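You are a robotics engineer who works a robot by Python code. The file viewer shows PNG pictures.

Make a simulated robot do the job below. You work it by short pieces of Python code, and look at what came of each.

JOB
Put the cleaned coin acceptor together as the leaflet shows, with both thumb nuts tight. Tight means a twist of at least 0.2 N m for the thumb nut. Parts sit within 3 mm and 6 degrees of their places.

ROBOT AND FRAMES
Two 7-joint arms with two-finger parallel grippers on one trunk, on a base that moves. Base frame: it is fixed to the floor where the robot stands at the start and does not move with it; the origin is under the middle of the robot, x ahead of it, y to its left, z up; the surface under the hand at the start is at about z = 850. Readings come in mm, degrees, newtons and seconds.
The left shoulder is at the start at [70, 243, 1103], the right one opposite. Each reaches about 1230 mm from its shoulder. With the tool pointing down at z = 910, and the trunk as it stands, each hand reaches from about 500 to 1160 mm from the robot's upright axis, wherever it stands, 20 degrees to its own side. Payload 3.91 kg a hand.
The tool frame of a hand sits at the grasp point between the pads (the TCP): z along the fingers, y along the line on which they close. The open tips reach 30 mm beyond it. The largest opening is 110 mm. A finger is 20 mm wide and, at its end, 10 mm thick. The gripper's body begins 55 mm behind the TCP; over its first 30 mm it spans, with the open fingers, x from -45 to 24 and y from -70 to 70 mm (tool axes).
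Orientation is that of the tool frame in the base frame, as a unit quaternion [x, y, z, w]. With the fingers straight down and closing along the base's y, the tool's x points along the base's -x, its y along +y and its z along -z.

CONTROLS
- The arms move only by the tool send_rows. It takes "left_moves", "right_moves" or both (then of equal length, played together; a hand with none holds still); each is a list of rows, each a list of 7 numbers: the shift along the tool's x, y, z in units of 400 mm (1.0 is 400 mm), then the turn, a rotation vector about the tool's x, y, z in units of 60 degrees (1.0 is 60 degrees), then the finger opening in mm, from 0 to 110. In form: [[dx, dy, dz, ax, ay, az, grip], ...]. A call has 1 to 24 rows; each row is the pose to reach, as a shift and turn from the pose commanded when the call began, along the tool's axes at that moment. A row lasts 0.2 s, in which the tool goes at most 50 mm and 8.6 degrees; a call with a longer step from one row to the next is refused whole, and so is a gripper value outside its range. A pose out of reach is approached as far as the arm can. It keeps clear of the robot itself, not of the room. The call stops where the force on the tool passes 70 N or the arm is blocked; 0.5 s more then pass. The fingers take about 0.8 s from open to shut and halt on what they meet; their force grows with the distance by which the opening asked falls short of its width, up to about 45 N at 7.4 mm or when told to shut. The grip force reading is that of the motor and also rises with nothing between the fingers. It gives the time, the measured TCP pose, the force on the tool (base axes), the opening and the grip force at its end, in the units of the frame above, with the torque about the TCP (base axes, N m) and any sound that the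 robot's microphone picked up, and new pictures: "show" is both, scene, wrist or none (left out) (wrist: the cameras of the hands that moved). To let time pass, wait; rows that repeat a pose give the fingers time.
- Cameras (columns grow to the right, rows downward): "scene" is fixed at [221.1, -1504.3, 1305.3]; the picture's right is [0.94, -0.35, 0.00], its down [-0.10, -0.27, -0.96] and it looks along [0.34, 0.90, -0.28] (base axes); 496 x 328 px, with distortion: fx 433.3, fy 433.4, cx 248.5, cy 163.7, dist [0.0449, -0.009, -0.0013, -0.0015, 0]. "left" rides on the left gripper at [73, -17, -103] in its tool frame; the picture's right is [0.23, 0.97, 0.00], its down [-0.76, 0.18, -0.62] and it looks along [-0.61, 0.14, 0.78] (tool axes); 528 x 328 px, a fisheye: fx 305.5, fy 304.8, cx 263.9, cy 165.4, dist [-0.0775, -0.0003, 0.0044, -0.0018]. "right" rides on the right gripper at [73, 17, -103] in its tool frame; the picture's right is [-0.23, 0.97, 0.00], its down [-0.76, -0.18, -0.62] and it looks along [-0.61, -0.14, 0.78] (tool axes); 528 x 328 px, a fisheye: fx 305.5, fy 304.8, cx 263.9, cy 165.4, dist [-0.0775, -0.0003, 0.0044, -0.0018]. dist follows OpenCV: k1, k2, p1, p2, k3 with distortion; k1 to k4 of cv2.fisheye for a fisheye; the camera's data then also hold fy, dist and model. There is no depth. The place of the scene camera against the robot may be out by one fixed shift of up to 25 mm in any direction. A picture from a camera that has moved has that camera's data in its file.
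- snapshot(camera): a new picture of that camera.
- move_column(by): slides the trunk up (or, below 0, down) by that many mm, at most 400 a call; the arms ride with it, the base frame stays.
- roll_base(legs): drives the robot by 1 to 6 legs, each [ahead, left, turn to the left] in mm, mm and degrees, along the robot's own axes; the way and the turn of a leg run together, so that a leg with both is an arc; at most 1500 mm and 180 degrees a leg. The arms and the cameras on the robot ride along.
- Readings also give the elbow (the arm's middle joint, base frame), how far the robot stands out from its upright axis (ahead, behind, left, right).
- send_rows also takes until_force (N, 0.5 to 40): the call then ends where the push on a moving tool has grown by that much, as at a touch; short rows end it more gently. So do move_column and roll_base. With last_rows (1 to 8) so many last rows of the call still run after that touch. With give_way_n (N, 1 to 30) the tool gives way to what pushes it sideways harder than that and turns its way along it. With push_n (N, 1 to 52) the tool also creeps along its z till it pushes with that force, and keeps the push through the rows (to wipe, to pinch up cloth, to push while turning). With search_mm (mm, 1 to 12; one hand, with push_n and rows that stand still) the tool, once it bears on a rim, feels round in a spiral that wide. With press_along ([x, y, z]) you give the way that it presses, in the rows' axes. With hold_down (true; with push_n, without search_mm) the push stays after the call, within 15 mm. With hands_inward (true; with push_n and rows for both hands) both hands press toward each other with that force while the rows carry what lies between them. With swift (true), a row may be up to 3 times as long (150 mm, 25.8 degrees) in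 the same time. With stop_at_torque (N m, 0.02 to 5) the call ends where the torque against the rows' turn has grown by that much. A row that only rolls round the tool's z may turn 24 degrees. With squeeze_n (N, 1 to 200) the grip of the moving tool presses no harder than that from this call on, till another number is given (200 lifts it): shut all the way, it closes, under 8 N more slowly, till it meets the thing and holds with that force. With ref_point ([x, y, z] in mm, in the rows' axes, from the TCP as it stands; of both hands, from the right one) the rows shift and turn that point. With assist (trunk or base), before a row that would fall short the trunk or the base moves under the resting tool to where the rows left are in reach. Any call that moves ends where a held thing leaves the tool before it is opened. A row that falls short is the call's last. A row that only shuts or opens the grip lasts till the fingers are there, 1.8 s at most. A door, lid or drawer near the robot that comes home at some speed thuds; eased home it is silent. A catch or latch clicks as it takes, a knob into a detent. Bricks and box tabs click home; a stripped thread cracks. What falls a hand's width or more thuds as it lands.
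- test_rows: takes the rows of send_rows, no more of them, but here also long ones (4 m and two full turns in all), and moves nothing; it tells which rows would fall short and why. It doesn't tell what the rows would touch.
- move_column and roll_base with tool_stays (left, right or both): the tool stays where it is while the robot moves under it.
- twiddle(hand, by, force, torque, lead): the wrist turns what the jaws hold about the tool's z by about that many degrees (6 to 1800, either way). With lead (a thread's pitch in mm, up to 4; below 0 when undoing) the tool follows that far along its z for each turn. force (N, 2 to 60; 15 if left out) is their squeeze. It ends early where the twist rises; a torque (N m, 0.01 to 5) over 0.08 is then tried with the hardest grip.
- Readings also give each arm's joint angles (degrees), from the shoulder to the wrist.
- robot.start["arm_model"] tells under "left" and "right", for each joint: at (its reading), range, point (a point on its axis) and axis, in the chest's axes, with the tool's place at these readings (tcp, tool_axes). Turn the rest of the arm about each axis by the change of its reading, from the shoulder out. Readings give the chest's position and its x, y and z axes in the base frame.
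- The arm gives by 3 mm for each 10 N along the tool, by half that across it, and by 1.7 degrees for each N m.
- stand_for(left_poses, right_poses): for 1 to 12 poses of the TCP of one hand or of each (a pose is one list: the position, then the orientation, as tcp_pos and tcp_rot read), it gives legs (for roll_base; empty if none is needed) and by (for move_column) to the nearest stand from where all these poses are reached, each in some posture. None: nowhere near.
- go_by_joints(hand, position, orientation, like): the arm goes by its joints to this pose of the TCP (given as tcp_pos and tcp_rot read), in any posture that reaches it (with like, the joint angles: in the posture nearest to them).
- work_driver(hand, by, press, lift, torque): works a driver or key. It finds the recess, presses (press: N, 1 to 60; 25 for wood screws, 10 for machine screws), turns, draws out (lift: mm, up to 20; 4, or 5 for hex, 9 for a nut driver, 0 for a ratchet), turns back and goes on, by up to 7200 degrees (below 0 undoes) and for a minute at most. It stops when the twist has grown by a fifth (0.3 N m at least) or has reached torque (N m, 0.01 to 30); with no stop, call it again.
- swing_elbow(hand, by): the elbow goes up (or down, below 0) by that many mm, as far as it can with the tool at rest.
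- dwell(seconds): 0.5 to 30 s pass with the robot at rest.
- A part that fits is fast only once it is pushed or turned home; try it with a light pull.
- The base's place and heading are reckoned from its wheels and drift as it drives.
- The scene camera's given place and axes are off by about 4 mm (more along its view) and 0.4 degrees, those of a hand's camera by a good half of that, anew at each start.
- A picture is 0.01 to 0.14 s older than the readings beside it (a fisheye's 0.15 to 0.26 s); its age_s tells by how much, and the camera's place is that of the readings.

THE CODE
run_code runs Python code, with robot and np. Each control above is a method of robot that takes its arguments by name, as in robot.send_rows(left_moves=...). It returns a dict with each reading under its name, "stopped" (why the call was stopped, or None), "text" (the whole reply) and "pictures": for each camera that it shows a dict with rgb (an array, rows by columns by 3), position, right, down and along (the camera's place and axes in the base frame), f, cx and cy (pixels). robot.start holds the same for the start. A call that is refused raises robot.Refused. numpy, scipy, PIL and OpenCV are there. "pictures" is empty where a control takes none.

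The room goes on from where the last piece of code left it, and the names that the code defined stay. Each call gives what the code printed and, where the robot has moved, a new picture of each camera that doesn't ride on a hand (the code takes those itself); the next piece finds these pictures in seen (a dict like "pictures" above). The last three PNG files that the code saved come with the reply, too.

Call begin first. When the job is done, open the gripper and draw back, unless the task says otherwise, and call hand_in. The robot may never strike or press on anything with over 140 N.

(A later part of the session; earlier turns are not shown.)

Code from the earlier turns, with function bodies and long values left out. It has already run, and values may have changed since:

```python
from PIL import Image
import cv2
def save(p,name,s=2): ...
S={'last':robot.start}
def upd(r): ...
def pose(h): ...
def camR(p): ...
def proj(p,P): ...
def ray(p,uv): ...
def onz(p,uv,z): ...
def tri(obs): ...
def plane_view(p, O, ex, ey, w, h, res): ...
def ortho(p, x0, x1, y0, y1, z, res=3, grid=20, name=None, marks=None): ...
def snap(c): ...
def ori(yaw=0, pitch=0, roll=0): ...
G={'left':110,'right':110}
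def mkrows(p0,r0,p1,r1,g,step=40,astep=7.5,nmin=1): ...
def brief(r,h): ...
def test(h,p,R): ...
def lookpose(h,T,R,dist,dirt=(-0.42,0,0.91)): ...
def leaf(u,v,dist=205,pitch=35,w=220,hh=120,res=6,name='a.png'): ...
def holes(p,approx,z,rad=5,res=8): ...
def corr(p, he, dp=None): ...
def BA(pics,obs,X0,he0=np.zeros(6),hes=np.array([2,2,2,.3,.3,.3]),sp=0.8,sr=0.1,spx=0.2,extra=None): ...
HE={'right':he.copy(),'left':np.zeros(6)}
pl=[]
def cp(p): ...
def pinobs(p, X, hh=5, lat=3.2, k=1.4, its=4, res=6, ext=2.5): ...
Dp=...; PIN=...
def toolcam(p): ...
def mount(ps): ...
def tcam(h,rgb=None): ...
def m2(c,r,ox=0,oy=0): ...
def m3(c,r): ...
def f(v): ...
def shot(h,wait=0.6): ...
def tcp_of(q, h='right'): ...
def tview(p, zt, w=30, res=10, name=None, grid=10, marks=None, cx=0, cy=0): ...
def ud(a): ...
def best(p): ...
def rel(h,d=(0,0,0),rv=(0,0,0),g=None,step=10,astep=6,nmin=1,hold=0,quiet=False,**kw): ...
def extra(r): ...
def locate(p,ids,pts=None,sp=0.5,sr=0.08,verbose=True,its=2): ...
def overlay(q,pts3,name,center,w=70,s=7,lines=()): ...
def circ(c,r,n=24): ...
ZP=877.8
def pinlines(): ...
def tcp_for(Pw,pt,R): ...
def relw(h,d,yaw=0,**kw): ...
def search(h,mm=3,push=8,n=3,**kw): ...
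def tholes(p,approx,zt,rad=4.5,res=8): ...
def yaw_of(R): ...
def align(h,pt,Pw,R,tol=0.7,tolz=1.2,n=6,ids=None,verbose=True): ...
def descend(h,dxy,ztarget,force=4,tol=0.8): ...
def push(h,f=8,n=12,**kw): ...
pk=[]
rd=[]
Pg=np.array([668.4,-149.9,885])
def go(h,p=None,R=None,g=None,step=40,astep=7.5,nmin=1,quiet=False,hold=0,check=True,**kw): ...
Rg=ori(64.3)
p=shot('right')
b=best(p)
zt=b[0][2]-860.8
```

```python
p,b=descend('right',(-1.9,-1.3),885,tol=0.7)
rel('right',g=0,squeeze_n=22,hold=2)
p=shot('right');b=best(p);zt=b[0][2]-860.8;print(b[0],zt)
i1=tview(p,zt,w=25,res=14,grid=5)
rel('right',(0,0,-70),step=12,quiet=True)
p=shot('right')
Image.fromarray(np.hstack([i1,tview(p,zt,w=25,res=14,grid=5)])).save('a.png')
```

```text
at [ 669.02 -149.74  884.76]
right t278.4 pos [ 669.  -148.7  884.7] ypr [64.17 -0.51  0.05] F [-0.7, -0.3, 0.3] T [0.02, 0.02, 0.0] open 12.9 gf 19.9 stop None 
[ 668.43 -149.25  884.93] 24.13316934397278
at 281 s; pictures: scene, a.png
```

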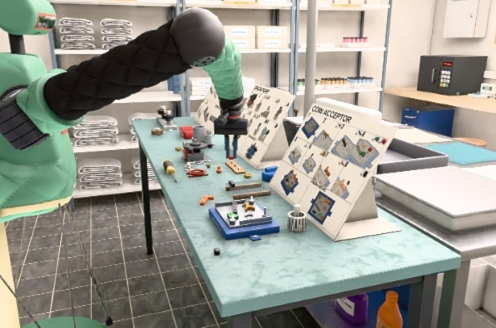

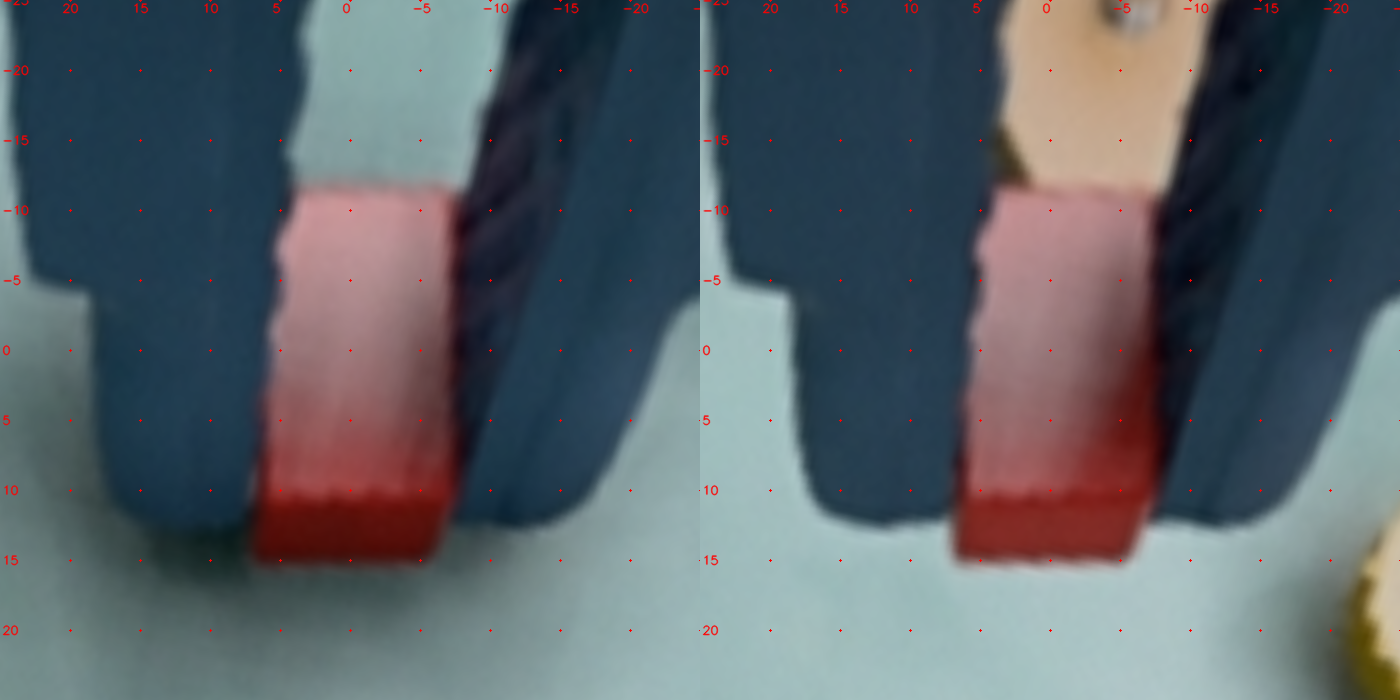

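```python
PSI=-1.3
def rect(c,lx,ly,z,a=PSI):
    ex,ey=ud(a),ud(a+90);c=np.r_[c[:2],z]
    return np.array([c+sx*lx/2*ex+sy*ly/2*ey for sx,sy in [(1,1),(1,-1),(-1,-1),(-1,1),(1,1)]])
PK=np.array([586.2,-549.7])
def olines(q,z,x0,x1,y0,y1,res,lines):
    im=ortho(q,x0,x1,y0,y1,z,res,5)
    for L in lines:
        W=onz(q,proj(q,L),z);cv2.polylines(im,[np.round(np.c_[(y1-W[:,1])*res,(x1-W[:,0])*res]).astype(np.int32)],False,(0,200,0),1,cv2.LINE_AA)
    return im
ims=[olines(corr(pl[k],HE['right'],Dp[k]),882.5,567,605,-570,-530,12,[rect(PK,15.8,23.4,882.5),rect(PK,20.8,28.4,882.5)]) for k in (0,1,4,5,7,8)]
Image.fromarray(np.vstack([np.hstack(ims[:3]),np.hstack(ims[3:])])).save('b.png')
pt=np.array([-0.5,-0.3,34.3]);Rp=ori(90+PSI);Pw=np.r_[PK,886]
Ph=tcp_for(Pw,pt,Rp)
go('right',pose('right')[0]+[0,0,25],quiet=True)
go('right',Ph+[0,0,58],Rp,quiet=True)
go('right',Ph+[0,0,10],Rp,step=15,quiet=True)
p,q,b,e=align('right',pt,Pw,Rp,tol=0.6)
overlay(q,[],'a.png',Pw,w=90,s=5,lines=pinlines()+[rect(PK,15.8,23.4,882.5),rect(PK,20.8,28.4,882.5)])
```

```text
err [  0.48   0.58 -11.63] rot [ 0.05  0.41 -0.33]
err [-0.87 -1.17  0.39] rot [-0.08  0.36  0.19]
err [ 0.28 -0.46  0.03] rot [ 0.2  -0.33  0.22]
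at 290 s; pictures: scene, b.png, a.png
```

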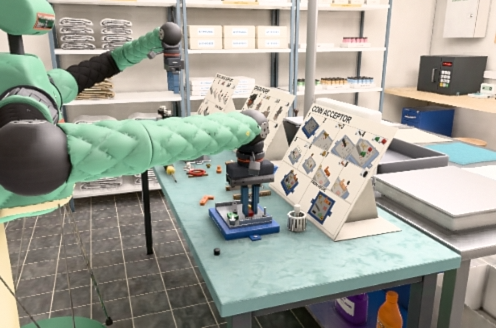

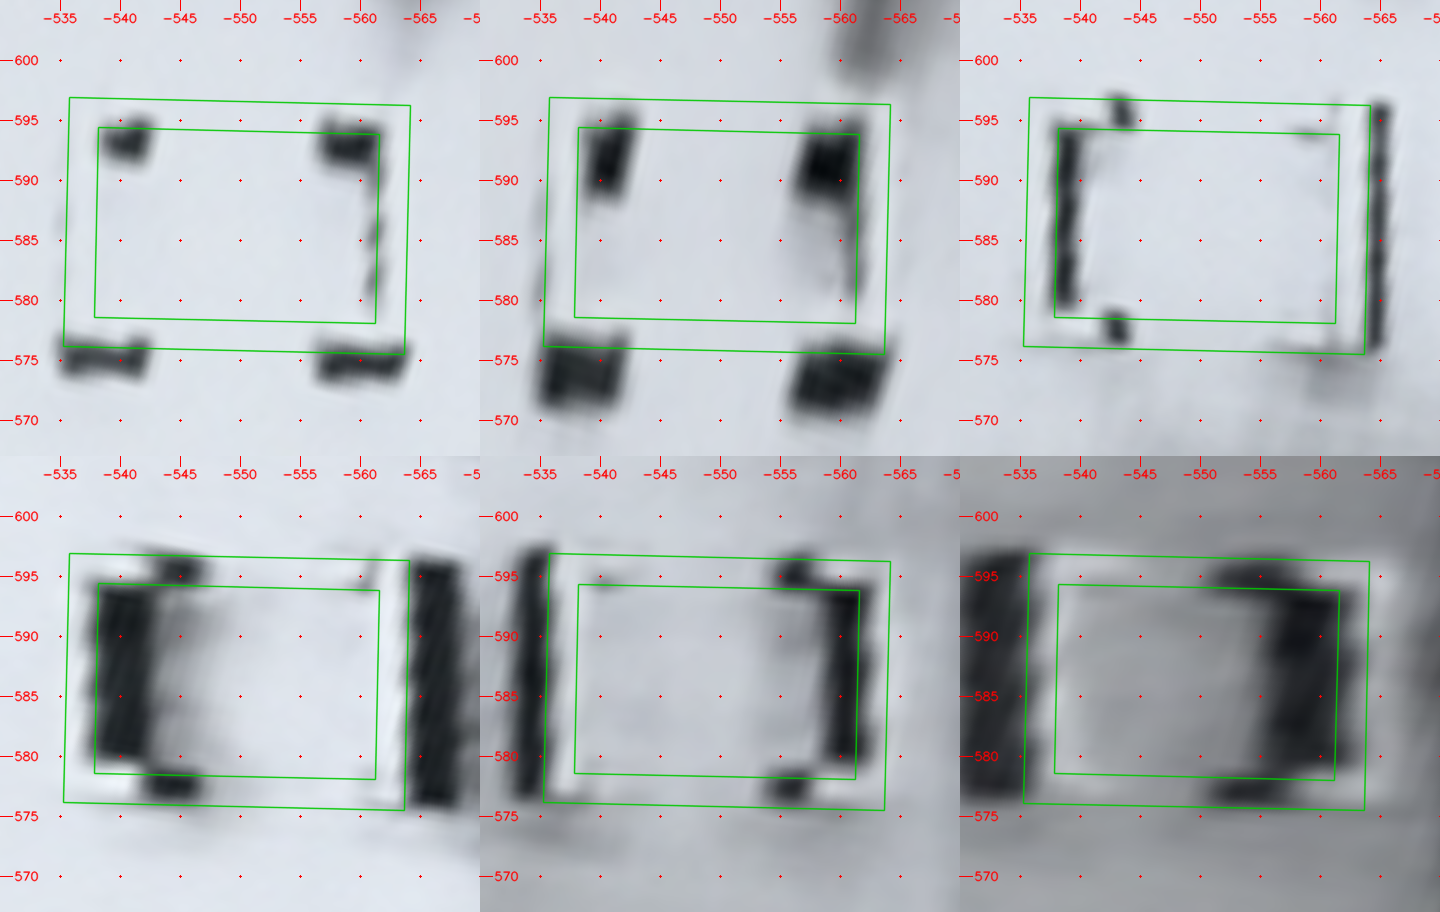

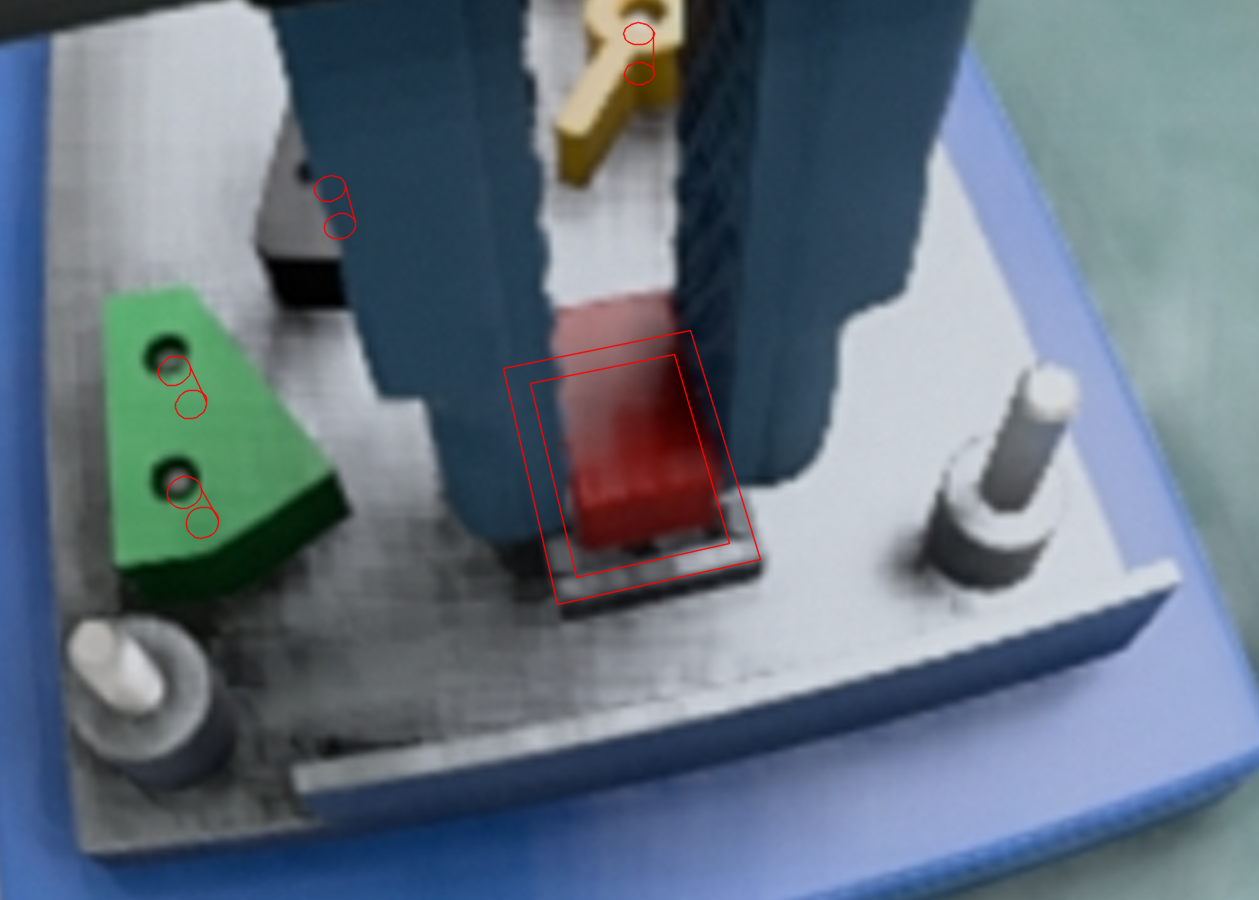

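```python
PK=np.array([586.5,-549.8]);Pw=np.r_[PK,886]
relw('right',(0.5,-0.5,-11),step=1,until_force=4)
p=shot('right');q=cp(p);b=tcp_of(q);print(b[0]+b[1].apply(pt),Pw,S['last']['right_mean force'])
overlay(q,[],'a.png',Pw,w=60,s=7,lines=pinlines()+[rect(PK,20.3,28.3,882.7)])
```

```text
right t292.6 pos [ 586.9 -549.1  913.8] ypr [88.54 -0.01  0.49] F [-0.5, 2.5, 0.4] T [0.04, 0.02, 0.01] open 12.8 gf 20.3 stop stopped in row 11 (right hand): the force on the tool changed by as much as was asked; the commanded pose now lies on the row's line, as far along as the tool got 
[ 587.47 -549.09  879.98] [ 586.5 -549.8  886. ] [-1.12, 2.14, -0.05]
at 293 s; pictures: scene, a.png
```

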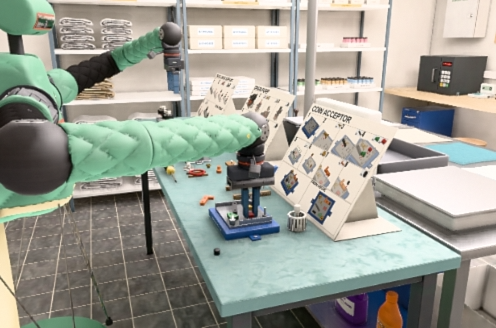

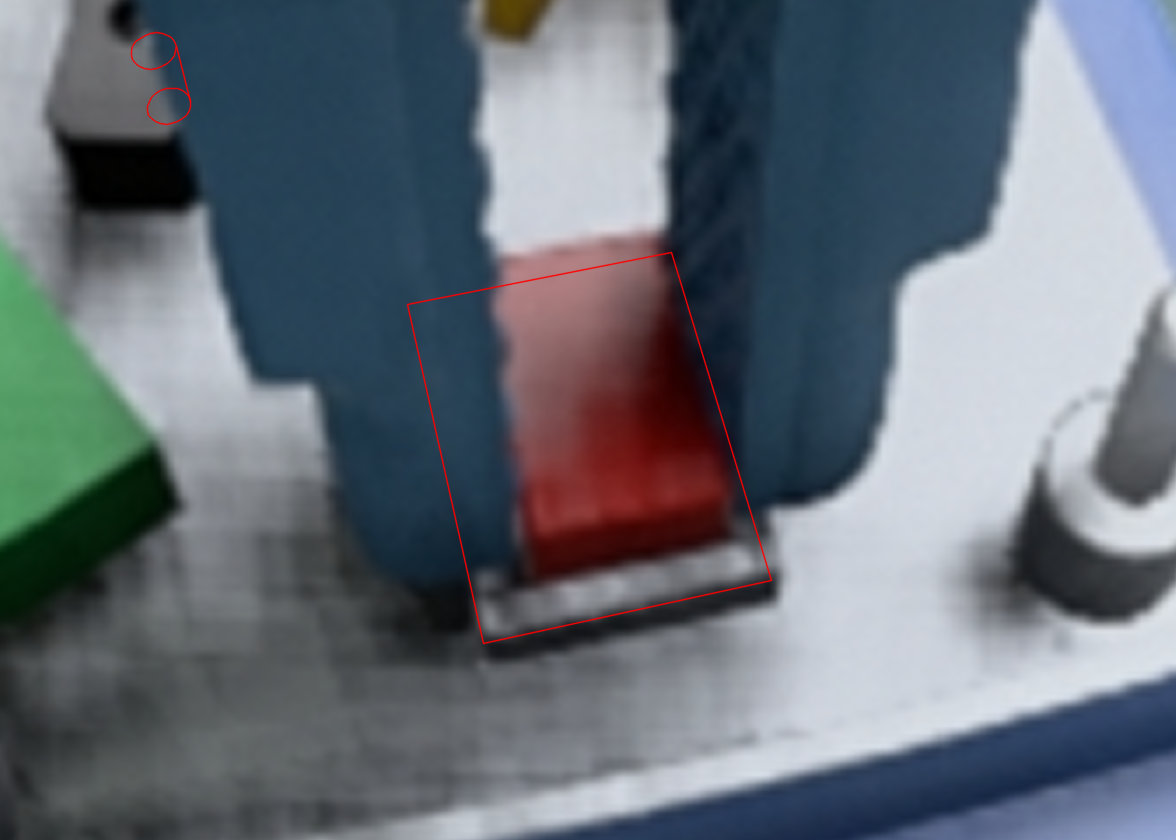

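```python
relw('right',(-0.3,0.4,0),quiet=True)
push('right',5,8)
p=shot('right');b=best(p);print(b[0]+b[1].apply(pt))
rel('right',(0,0,-1),quiet=True)
rel('right',g=21,hold=1,quiet=True)
rel('right',(0,0,-20),step=4,quiet=True)
rel('right',(0,0,-35),step=15,quiet=True)
v4=[]
for yaw,pitch in [(60,10),(0,-12)]:
    R=ori(yaw,pitch);P=lookpose('right',[575,-515,880],R,220,(-0.45,-0.03,0.89));P[2]=max(P[2],965);go('right',P,R,g=110,quiet=True);v4.append(shot('right'))
ortho(cp(v4[0]),510,650,-595,-435,887.9,7,10,'a.png',marks=list(PIN)+[PK])
ortho(cp(v4[1]),510,650,-595,-435,887.9,7,10,'b.png',marks=list(PIN)+[PK])
```

```text
right t295.3 pos [ 586.7 -549.   913.7] ypr [88.38 -0.08  0.08] F [2.0, 0.6, 4.9] T [0.06, -0.08, 0.01] open 12.9 gf 19.6 stop None 
[ 586.91 -549.05  879.61]
at 304 s; pictures: scene, a.png, b.png
```

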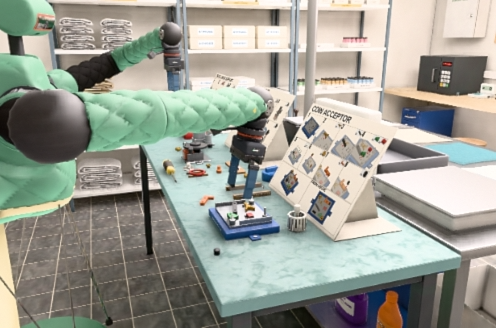

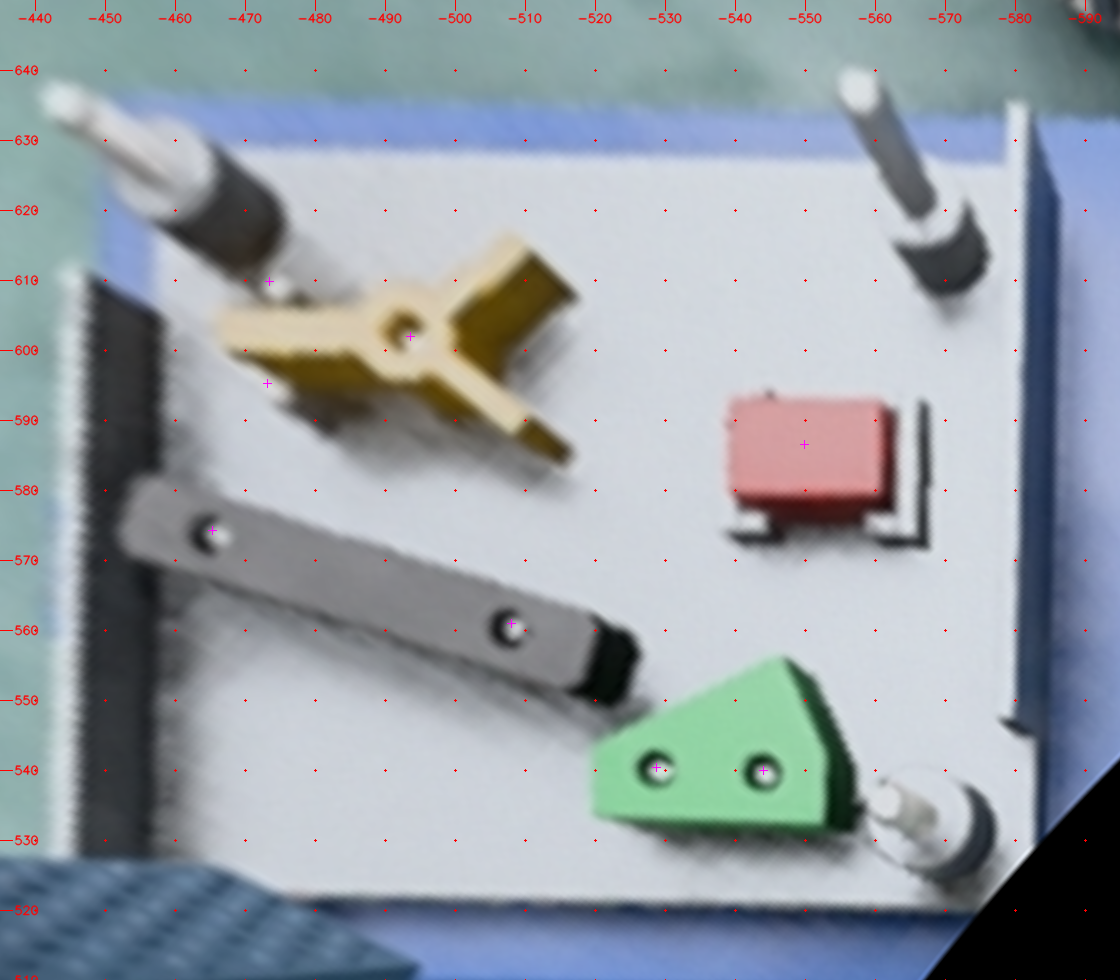

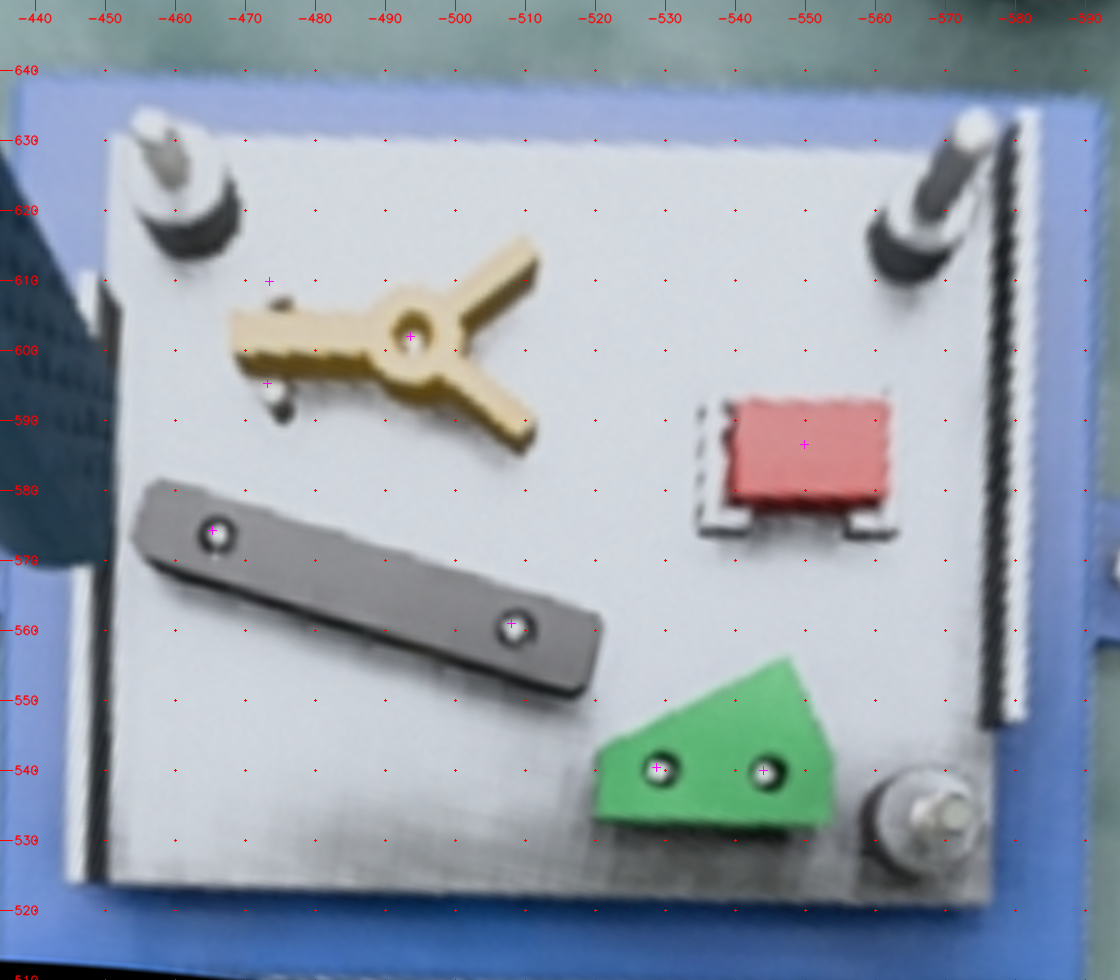

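```python
def ouv(q,x,y,z): return (q,proj(q,[x,y,z])[0])
a,b_,c,d=cp(v4[0]),cp(v4[1]),cp(pk[0]),cp(pk[1])
e5=corr(pl[5],HE['right'],Dp[5])
tA=tri([ouv(a,635.6,-443.7,887.9),ouv(b_,632.5,-456.5,887.9)]);print(tA)
tB=tri([ouv(a,637.4,-557.8,887.9),ouv(b_,631.7,-574.3,887.9),ouv(c,624.2,-577.3,882.5),ouv(d,633.4,-570,882.5)]);print(tB)
tC=tri([ouv(a,535.5,-561.5,887.9),ouv(b_,533.6,-571,887.9),ouv(c,526,-574,882.5),ouv(d,532.3,-568.2,882.5)]);print(tC)
POST=np.array([tA[0],tB[0],tC[0]])
rows=[]
for P in POST:
    rows.append(np.hstack([olines(corr(pl[k],HE['right'],Dp[k]),895,P[0]-19,P[0]+19,P[1]-19,P[1]+19,8,[circ(P,2.5),circ([*P[:2],890],7),circ([*P[:2],ZP],7)]) for k in (0,2,4,5,8)]))
Image.fromarray(np.vstack(rows)).save('a.png')
go('right',[620,-400,1000],ori(0,0),quiet=True)
cv=[]
for yaw,pitch in [(0,-15),(0,8),(50,0),(-50,0)]:
    R=ori(yaw,pitch);P=lookpose('right',[675,-297,868],R,240,(-0.45,-0.05,0.89));P[2]=max(P[2],975);go('right',P,R,g=110,quiet=True);cv.append(shot('right'))
ims=[ortho(cp(p),600,750,-380,-215,868,4.5,10) for p in cv]
Image.fromarray(np.vstack([np.hstack(ims[:2]),np.hstack(ims[2:])])).save('b.png')
```

```text
(array([ 624.  , -460.51,  903.18]), [0.19, 0.19])
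(array([ 620.18, -566.71,  909.11]), [0.84, 1.18, 0.85, 1.04])
(array([ 532.69, -566.46,  901.32]), [1.1, 0.76, 0.25, 1.54])
at 318 s; pictures: scene, a.png, b.png
```

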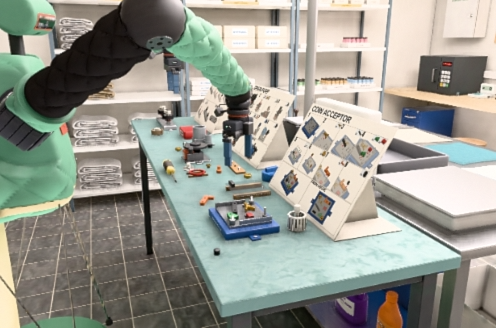

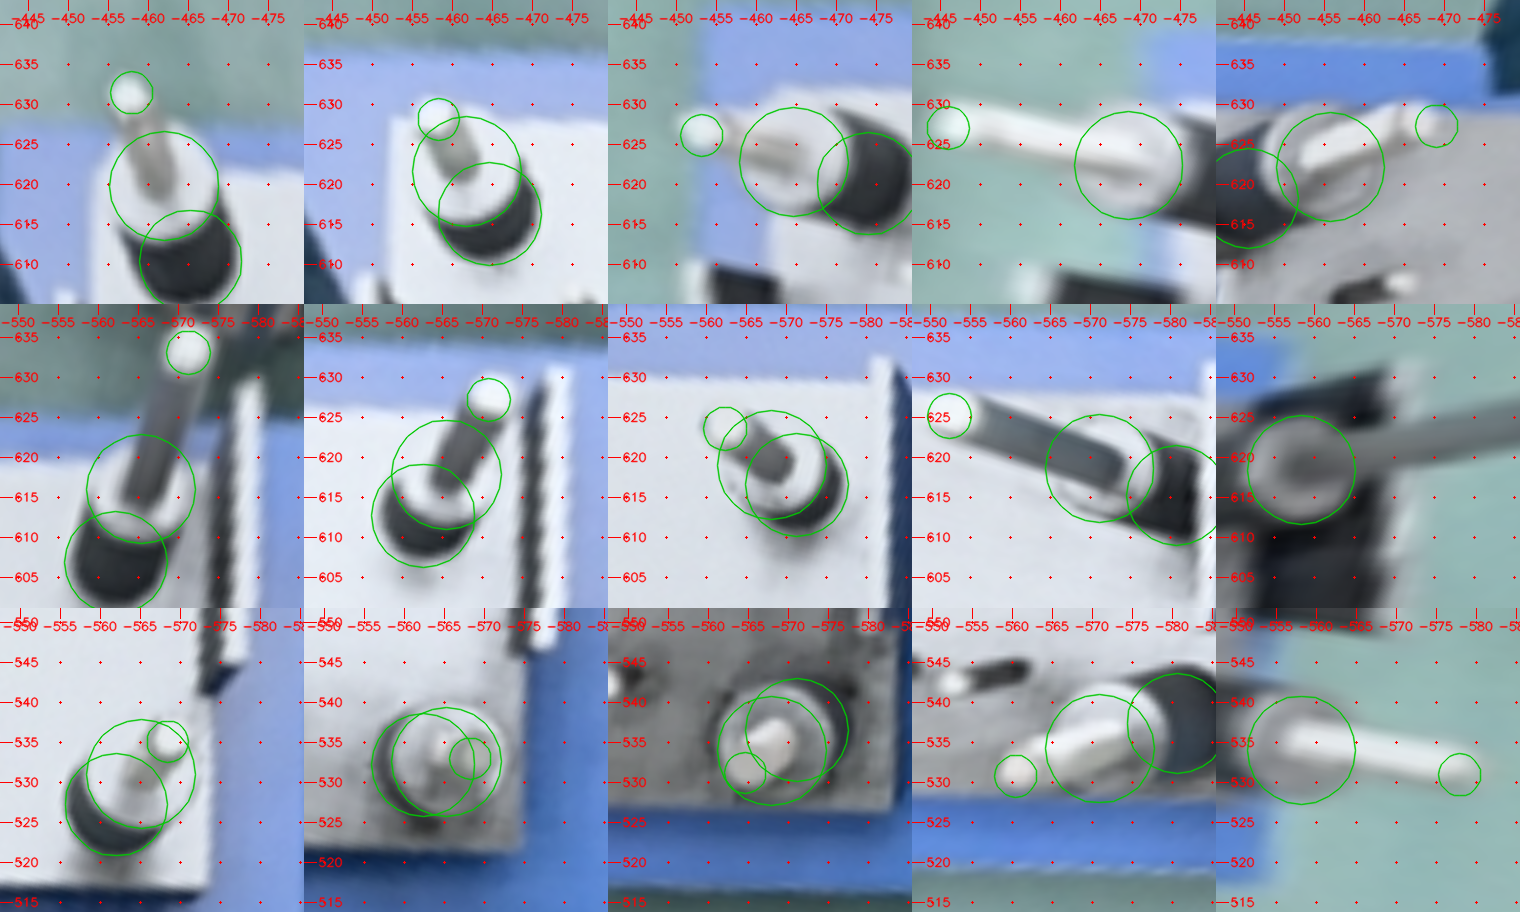

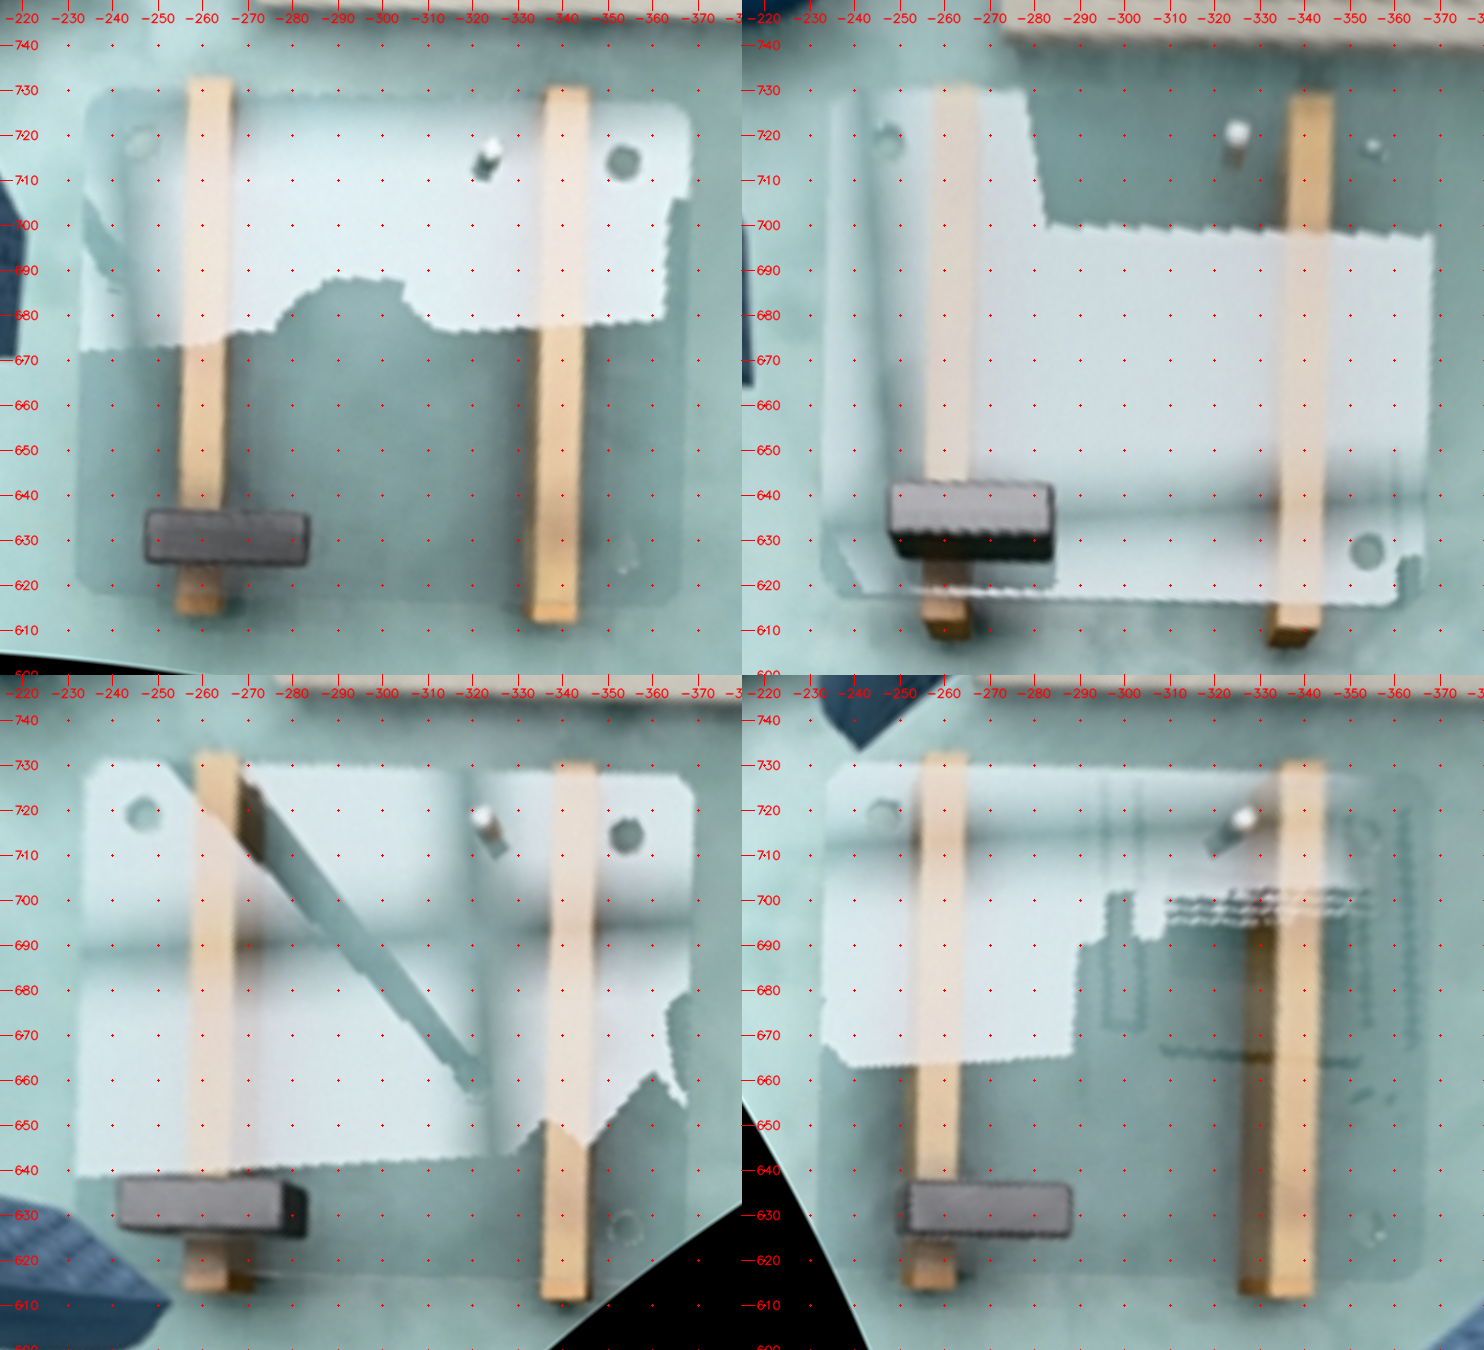

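```python
Q=[cp(p) for p in cv]
def tile(k,c,r): return (750-(r-675*(k//2))/4.5,-215-(c-742*(k%2))/4.5)
def T_(L): return tri([ouv(Q[k],*tile(k,c,r),868) for k,c,r in L])
cA=T_([(0,142,143),(1,888,143),(2,143,815),(3,884,816)]);cB=T_([(0,624,162),(2,626,836),(3,1363,835)]);cC=T_([(1,1367,551),(2,624,1228),(3,1368,1227),(0,621,552)])
cP=T_([(0,491,149),(1,1237,132),(2,483,818),(3,1245,818)]);cH=T_([(0,227,537),(1,971,507),(2,199,1204),(3,990,1209)])
for x in (cA,cB,cC,cP,cH): print(x)
POST=np.array([[624.1,-460.6,902.5],[620.0,-566.8,909.3],[533.0,-566.5,902.0]])
CH=np.array([cA[0],cB[0],cC[0]])
def rigid2(A,B):
    a=A[:,:2]-A[:,:2].mean(0);b=B[:,:2]-B[:,:2].mean(0)
    th=np.arctan2((a[:,0]*b[:,1]-a[:,1]*b[:,0]).sum(),(a*b).sum());M=np.array([[np.cos(th),-np.sin(th)],[np.sin(th),np.cos(th)]])
    t=B[:,:2].mean(0)-M@A[:,:2].mean(0);return np.degrees(th),M,t,B[:,:2]-(A[:,:2]@M.T+t)
print(rigid2(CH,POST))
Pg=np.r_[cH[0][:2],899.5];Rg=ori(-91.2)
go('right',Pg+[0,0,65],Rg,g=32,quiet=True)
go('right',Pg+[0,0,17],Rg,step=15,quiet=True)
print(S['last']['right_joint angles'])
p=shot('right');b=best(p);zt=b[0][2]-cH[0][2];print(b[0],zt)
tview(p,zt,w=30,res=12,name='a.png',grid=5)
ortho(cp(p),600,750,-380,-215,868,6,10,'b.png',marks=CH)
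```

```text
(array([ 718.66, -246.79,  867.73]), [0.51, 0.65, 0.37, 0.27])
(array([ 714.73, -353.92,  866.88]), [0.37, 0.15, 0.3])
(array([ 627.22, -353.47,  868.59]), [0.29, 0.43, 0.25, 0.78])
(array([ 715.06, -323.58,  873.81]), [0.62, 0.41, 0.26, 0.45])
(array([ 630.46, -266.68,  881.13]), [0.08, 1.0, 0.41, 0.59])
(np.float64(-0.06468108829386951), array([[ 1.,  0.],
       [-0.,  1.]]), array([ -94.15, -212.47]), array([[-0.14, -0.54],
       [-0.19,  0.4 ],
       [ 0.32,  0.14]]))
[-45.5, 133.7, 34.8, 124.3, 105.4, -58.5, 150.7]
[ 631.78 -267.29  917.34] 36.20275453690601
at 322 s; pictures: scene, a.png, b.png
```

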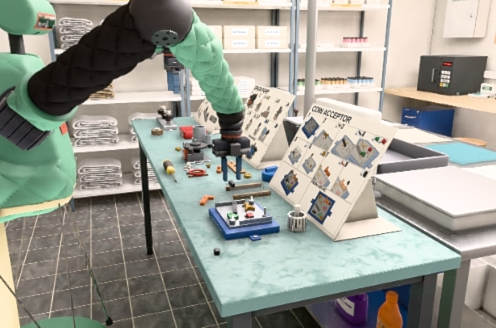

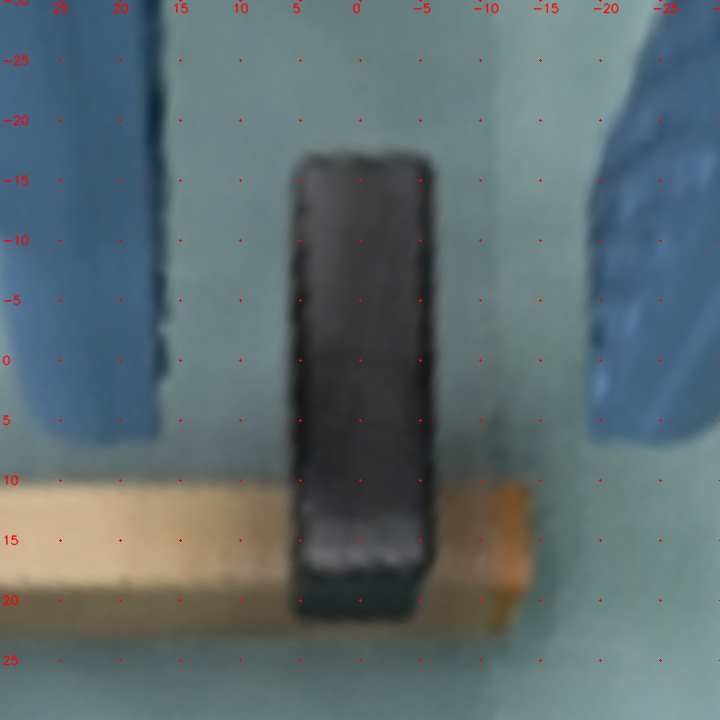

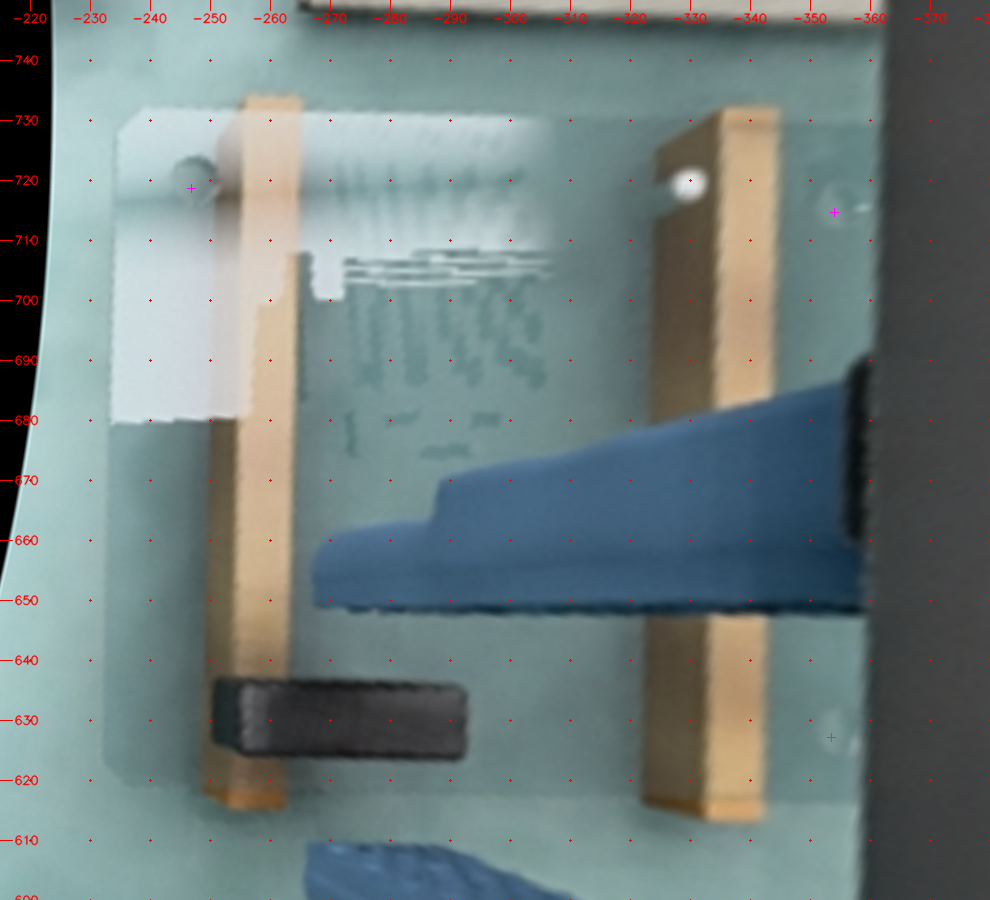

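```python
p0_,b0=descend('right',(-4.5,-0.3),899.6,force=3,tol=0.7)
rel('right',g=16,hold=1,quiet=True)
rel('right',g=0,squeeze_n=40,hold=3)
p1_=shot('right');b1=best(p1_);print(b1[0],S['last']['right_mean force'])
rel('right',(0,0,-8),step=2,quiet=True)
rel('right',(0,0,-42),step=8,quiet=True)
p2_=shot('right',1.0);print(S['last']['right_mean force'],S['last']['right_torque'])
zt=b1[0][2]-868
def tv2(p,zt,res=5.5): 
    t=tcam('right',p['rgb']);im=plane_view(t,[-75,110,zt],[0,-1,0],[1,0,0],135,125,res).copy()
    for x in range(-70,50,10):
        cv2.putText(im,'%d'%x,(2,int((x+75)*res)+4),0,0.4,(255,0,0),1,cv2.LINE_AA)
        for y in range(-20,110,10):
            cv2.circle(im,(int((110-y)*res),int((x+75)*res)),1,(255,0,0),-1)
            if x==-70: cv2.putText(im,'%d'%y,(int((110-y)*res)-8,12),0,0.4,(255,0,0),1,cv2.LINE_AA)
    return im
ims=[tv2(p0_,b0[0][2]-868),tv2(p1_,zt),tv2(p2_,zt)]
Image.fromarray(np.vstack([np.hstack(ims[:2]),np.hstack([ims[2],ims[2]*0])])).save('a.png')
print(zt,[b1[1].inv().apply(x-b1[0]) for x in (cA[0],cB[0],cC[0],cP[0],cH[0])])
```

```text
at [ 631.63 -270.83  899.57]
right t328.4 pos [ 631.3 -270.7  899.2] ypr [-91.3  -0.    0. ] F [0.7, -0.8, 0.1] T [0.01, 0.01, -0.01] open 10.8 gf 37.1 stop None 
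[ 631.44 -270.65  899.53] [0.37, 0.06, 0.76]
[0.04, -0.29, -0.91] [0.0, 0.0, -0.01]
31.527349591287134 [array([25.94, 86.59, 31.89]), array([-81.26,  85.18,  32.87]), array([-82.85,  -2.32,  31.03]), array([-50.93,  84.8 ,  25.9 ]), array([ 3.97, -1.1 , 18.39])]
at 333 s; pictures: scene, a.png
```

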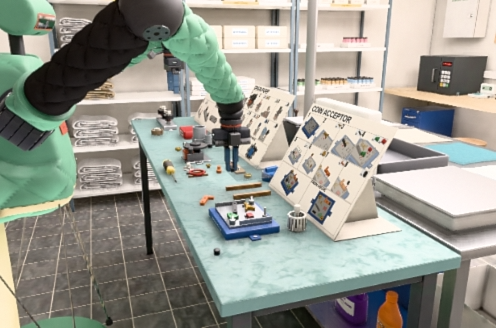

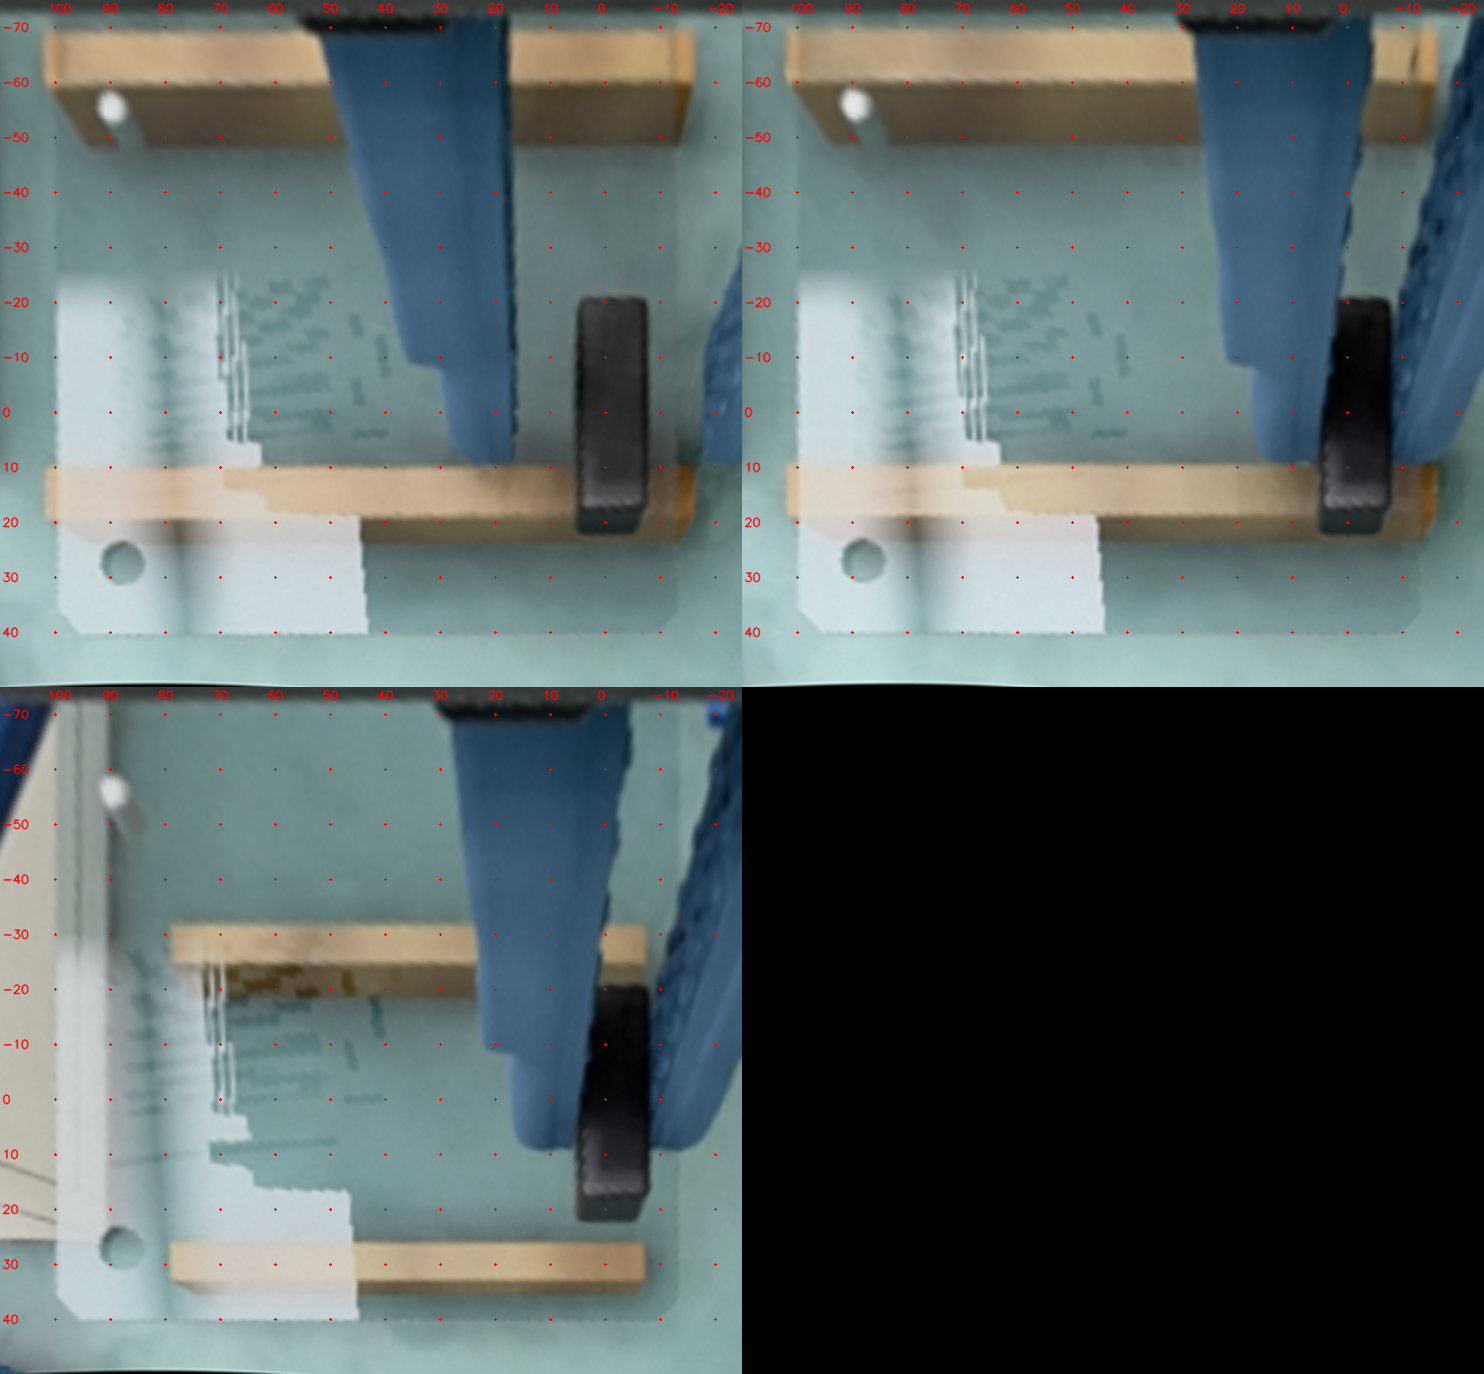

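```python
HT=np.array([[27.1,87.9,34.5],[-80.2,86.5,34.5],[-81.8,-0.9,34.5]])
pt=HT.mean(0);Rp=ori(-91.35);Pw=np.r_[POST.mean(0)[:2],913]
print((Rp.apply(HT-pt)+Pw-POST)[:,:2])
Ph=tcp_for(Pw,pt,Rp)
go('right',pose('right')[0]+[0,0,25],quiet=True,step=15)
go('right',Ph+[0,0,28],Rp,quiet=True,step=25)
p,q,b,e=align('right',pt,Pw,Rp,tol=0.6)
def postlines(): return [np.r_[circ(P,2.5),circ([*P[:2],890],2.5)] for P in POST]+[circ([*P[:2],890],7) for P in POST]
def covl(b): return [circ(b[0]+b[1].apply(x-[0,0,3]),4) for x in HT]
overlay(q,[],'a.png',[600,-500,895],w=110,s=4.8,lines=pinlines()+postlines()+covl(b))
```

```text
[[ 0.02  0.64]
 [ 0.2  -0.4 ]
 [-0.22 -0.24]]
err [ -0.7    2.08 -26.5 ] rot [-0.21  0.   -0.07]
err [-1.85  0.38  1.04] rot [-0.24  0.01 -0.13]
err [-0.41 -0.47 -0.15] rot [-0.16 -0.01 -0.16]
err [ 1.55  0.74 -0.28] rot [-0.22 -0.01 -0.11]
err [-0.38  0.27 -0.1 ] rot [-0.26  0.08 -0.18]
at 343 s; pictures: scene, a.png
```

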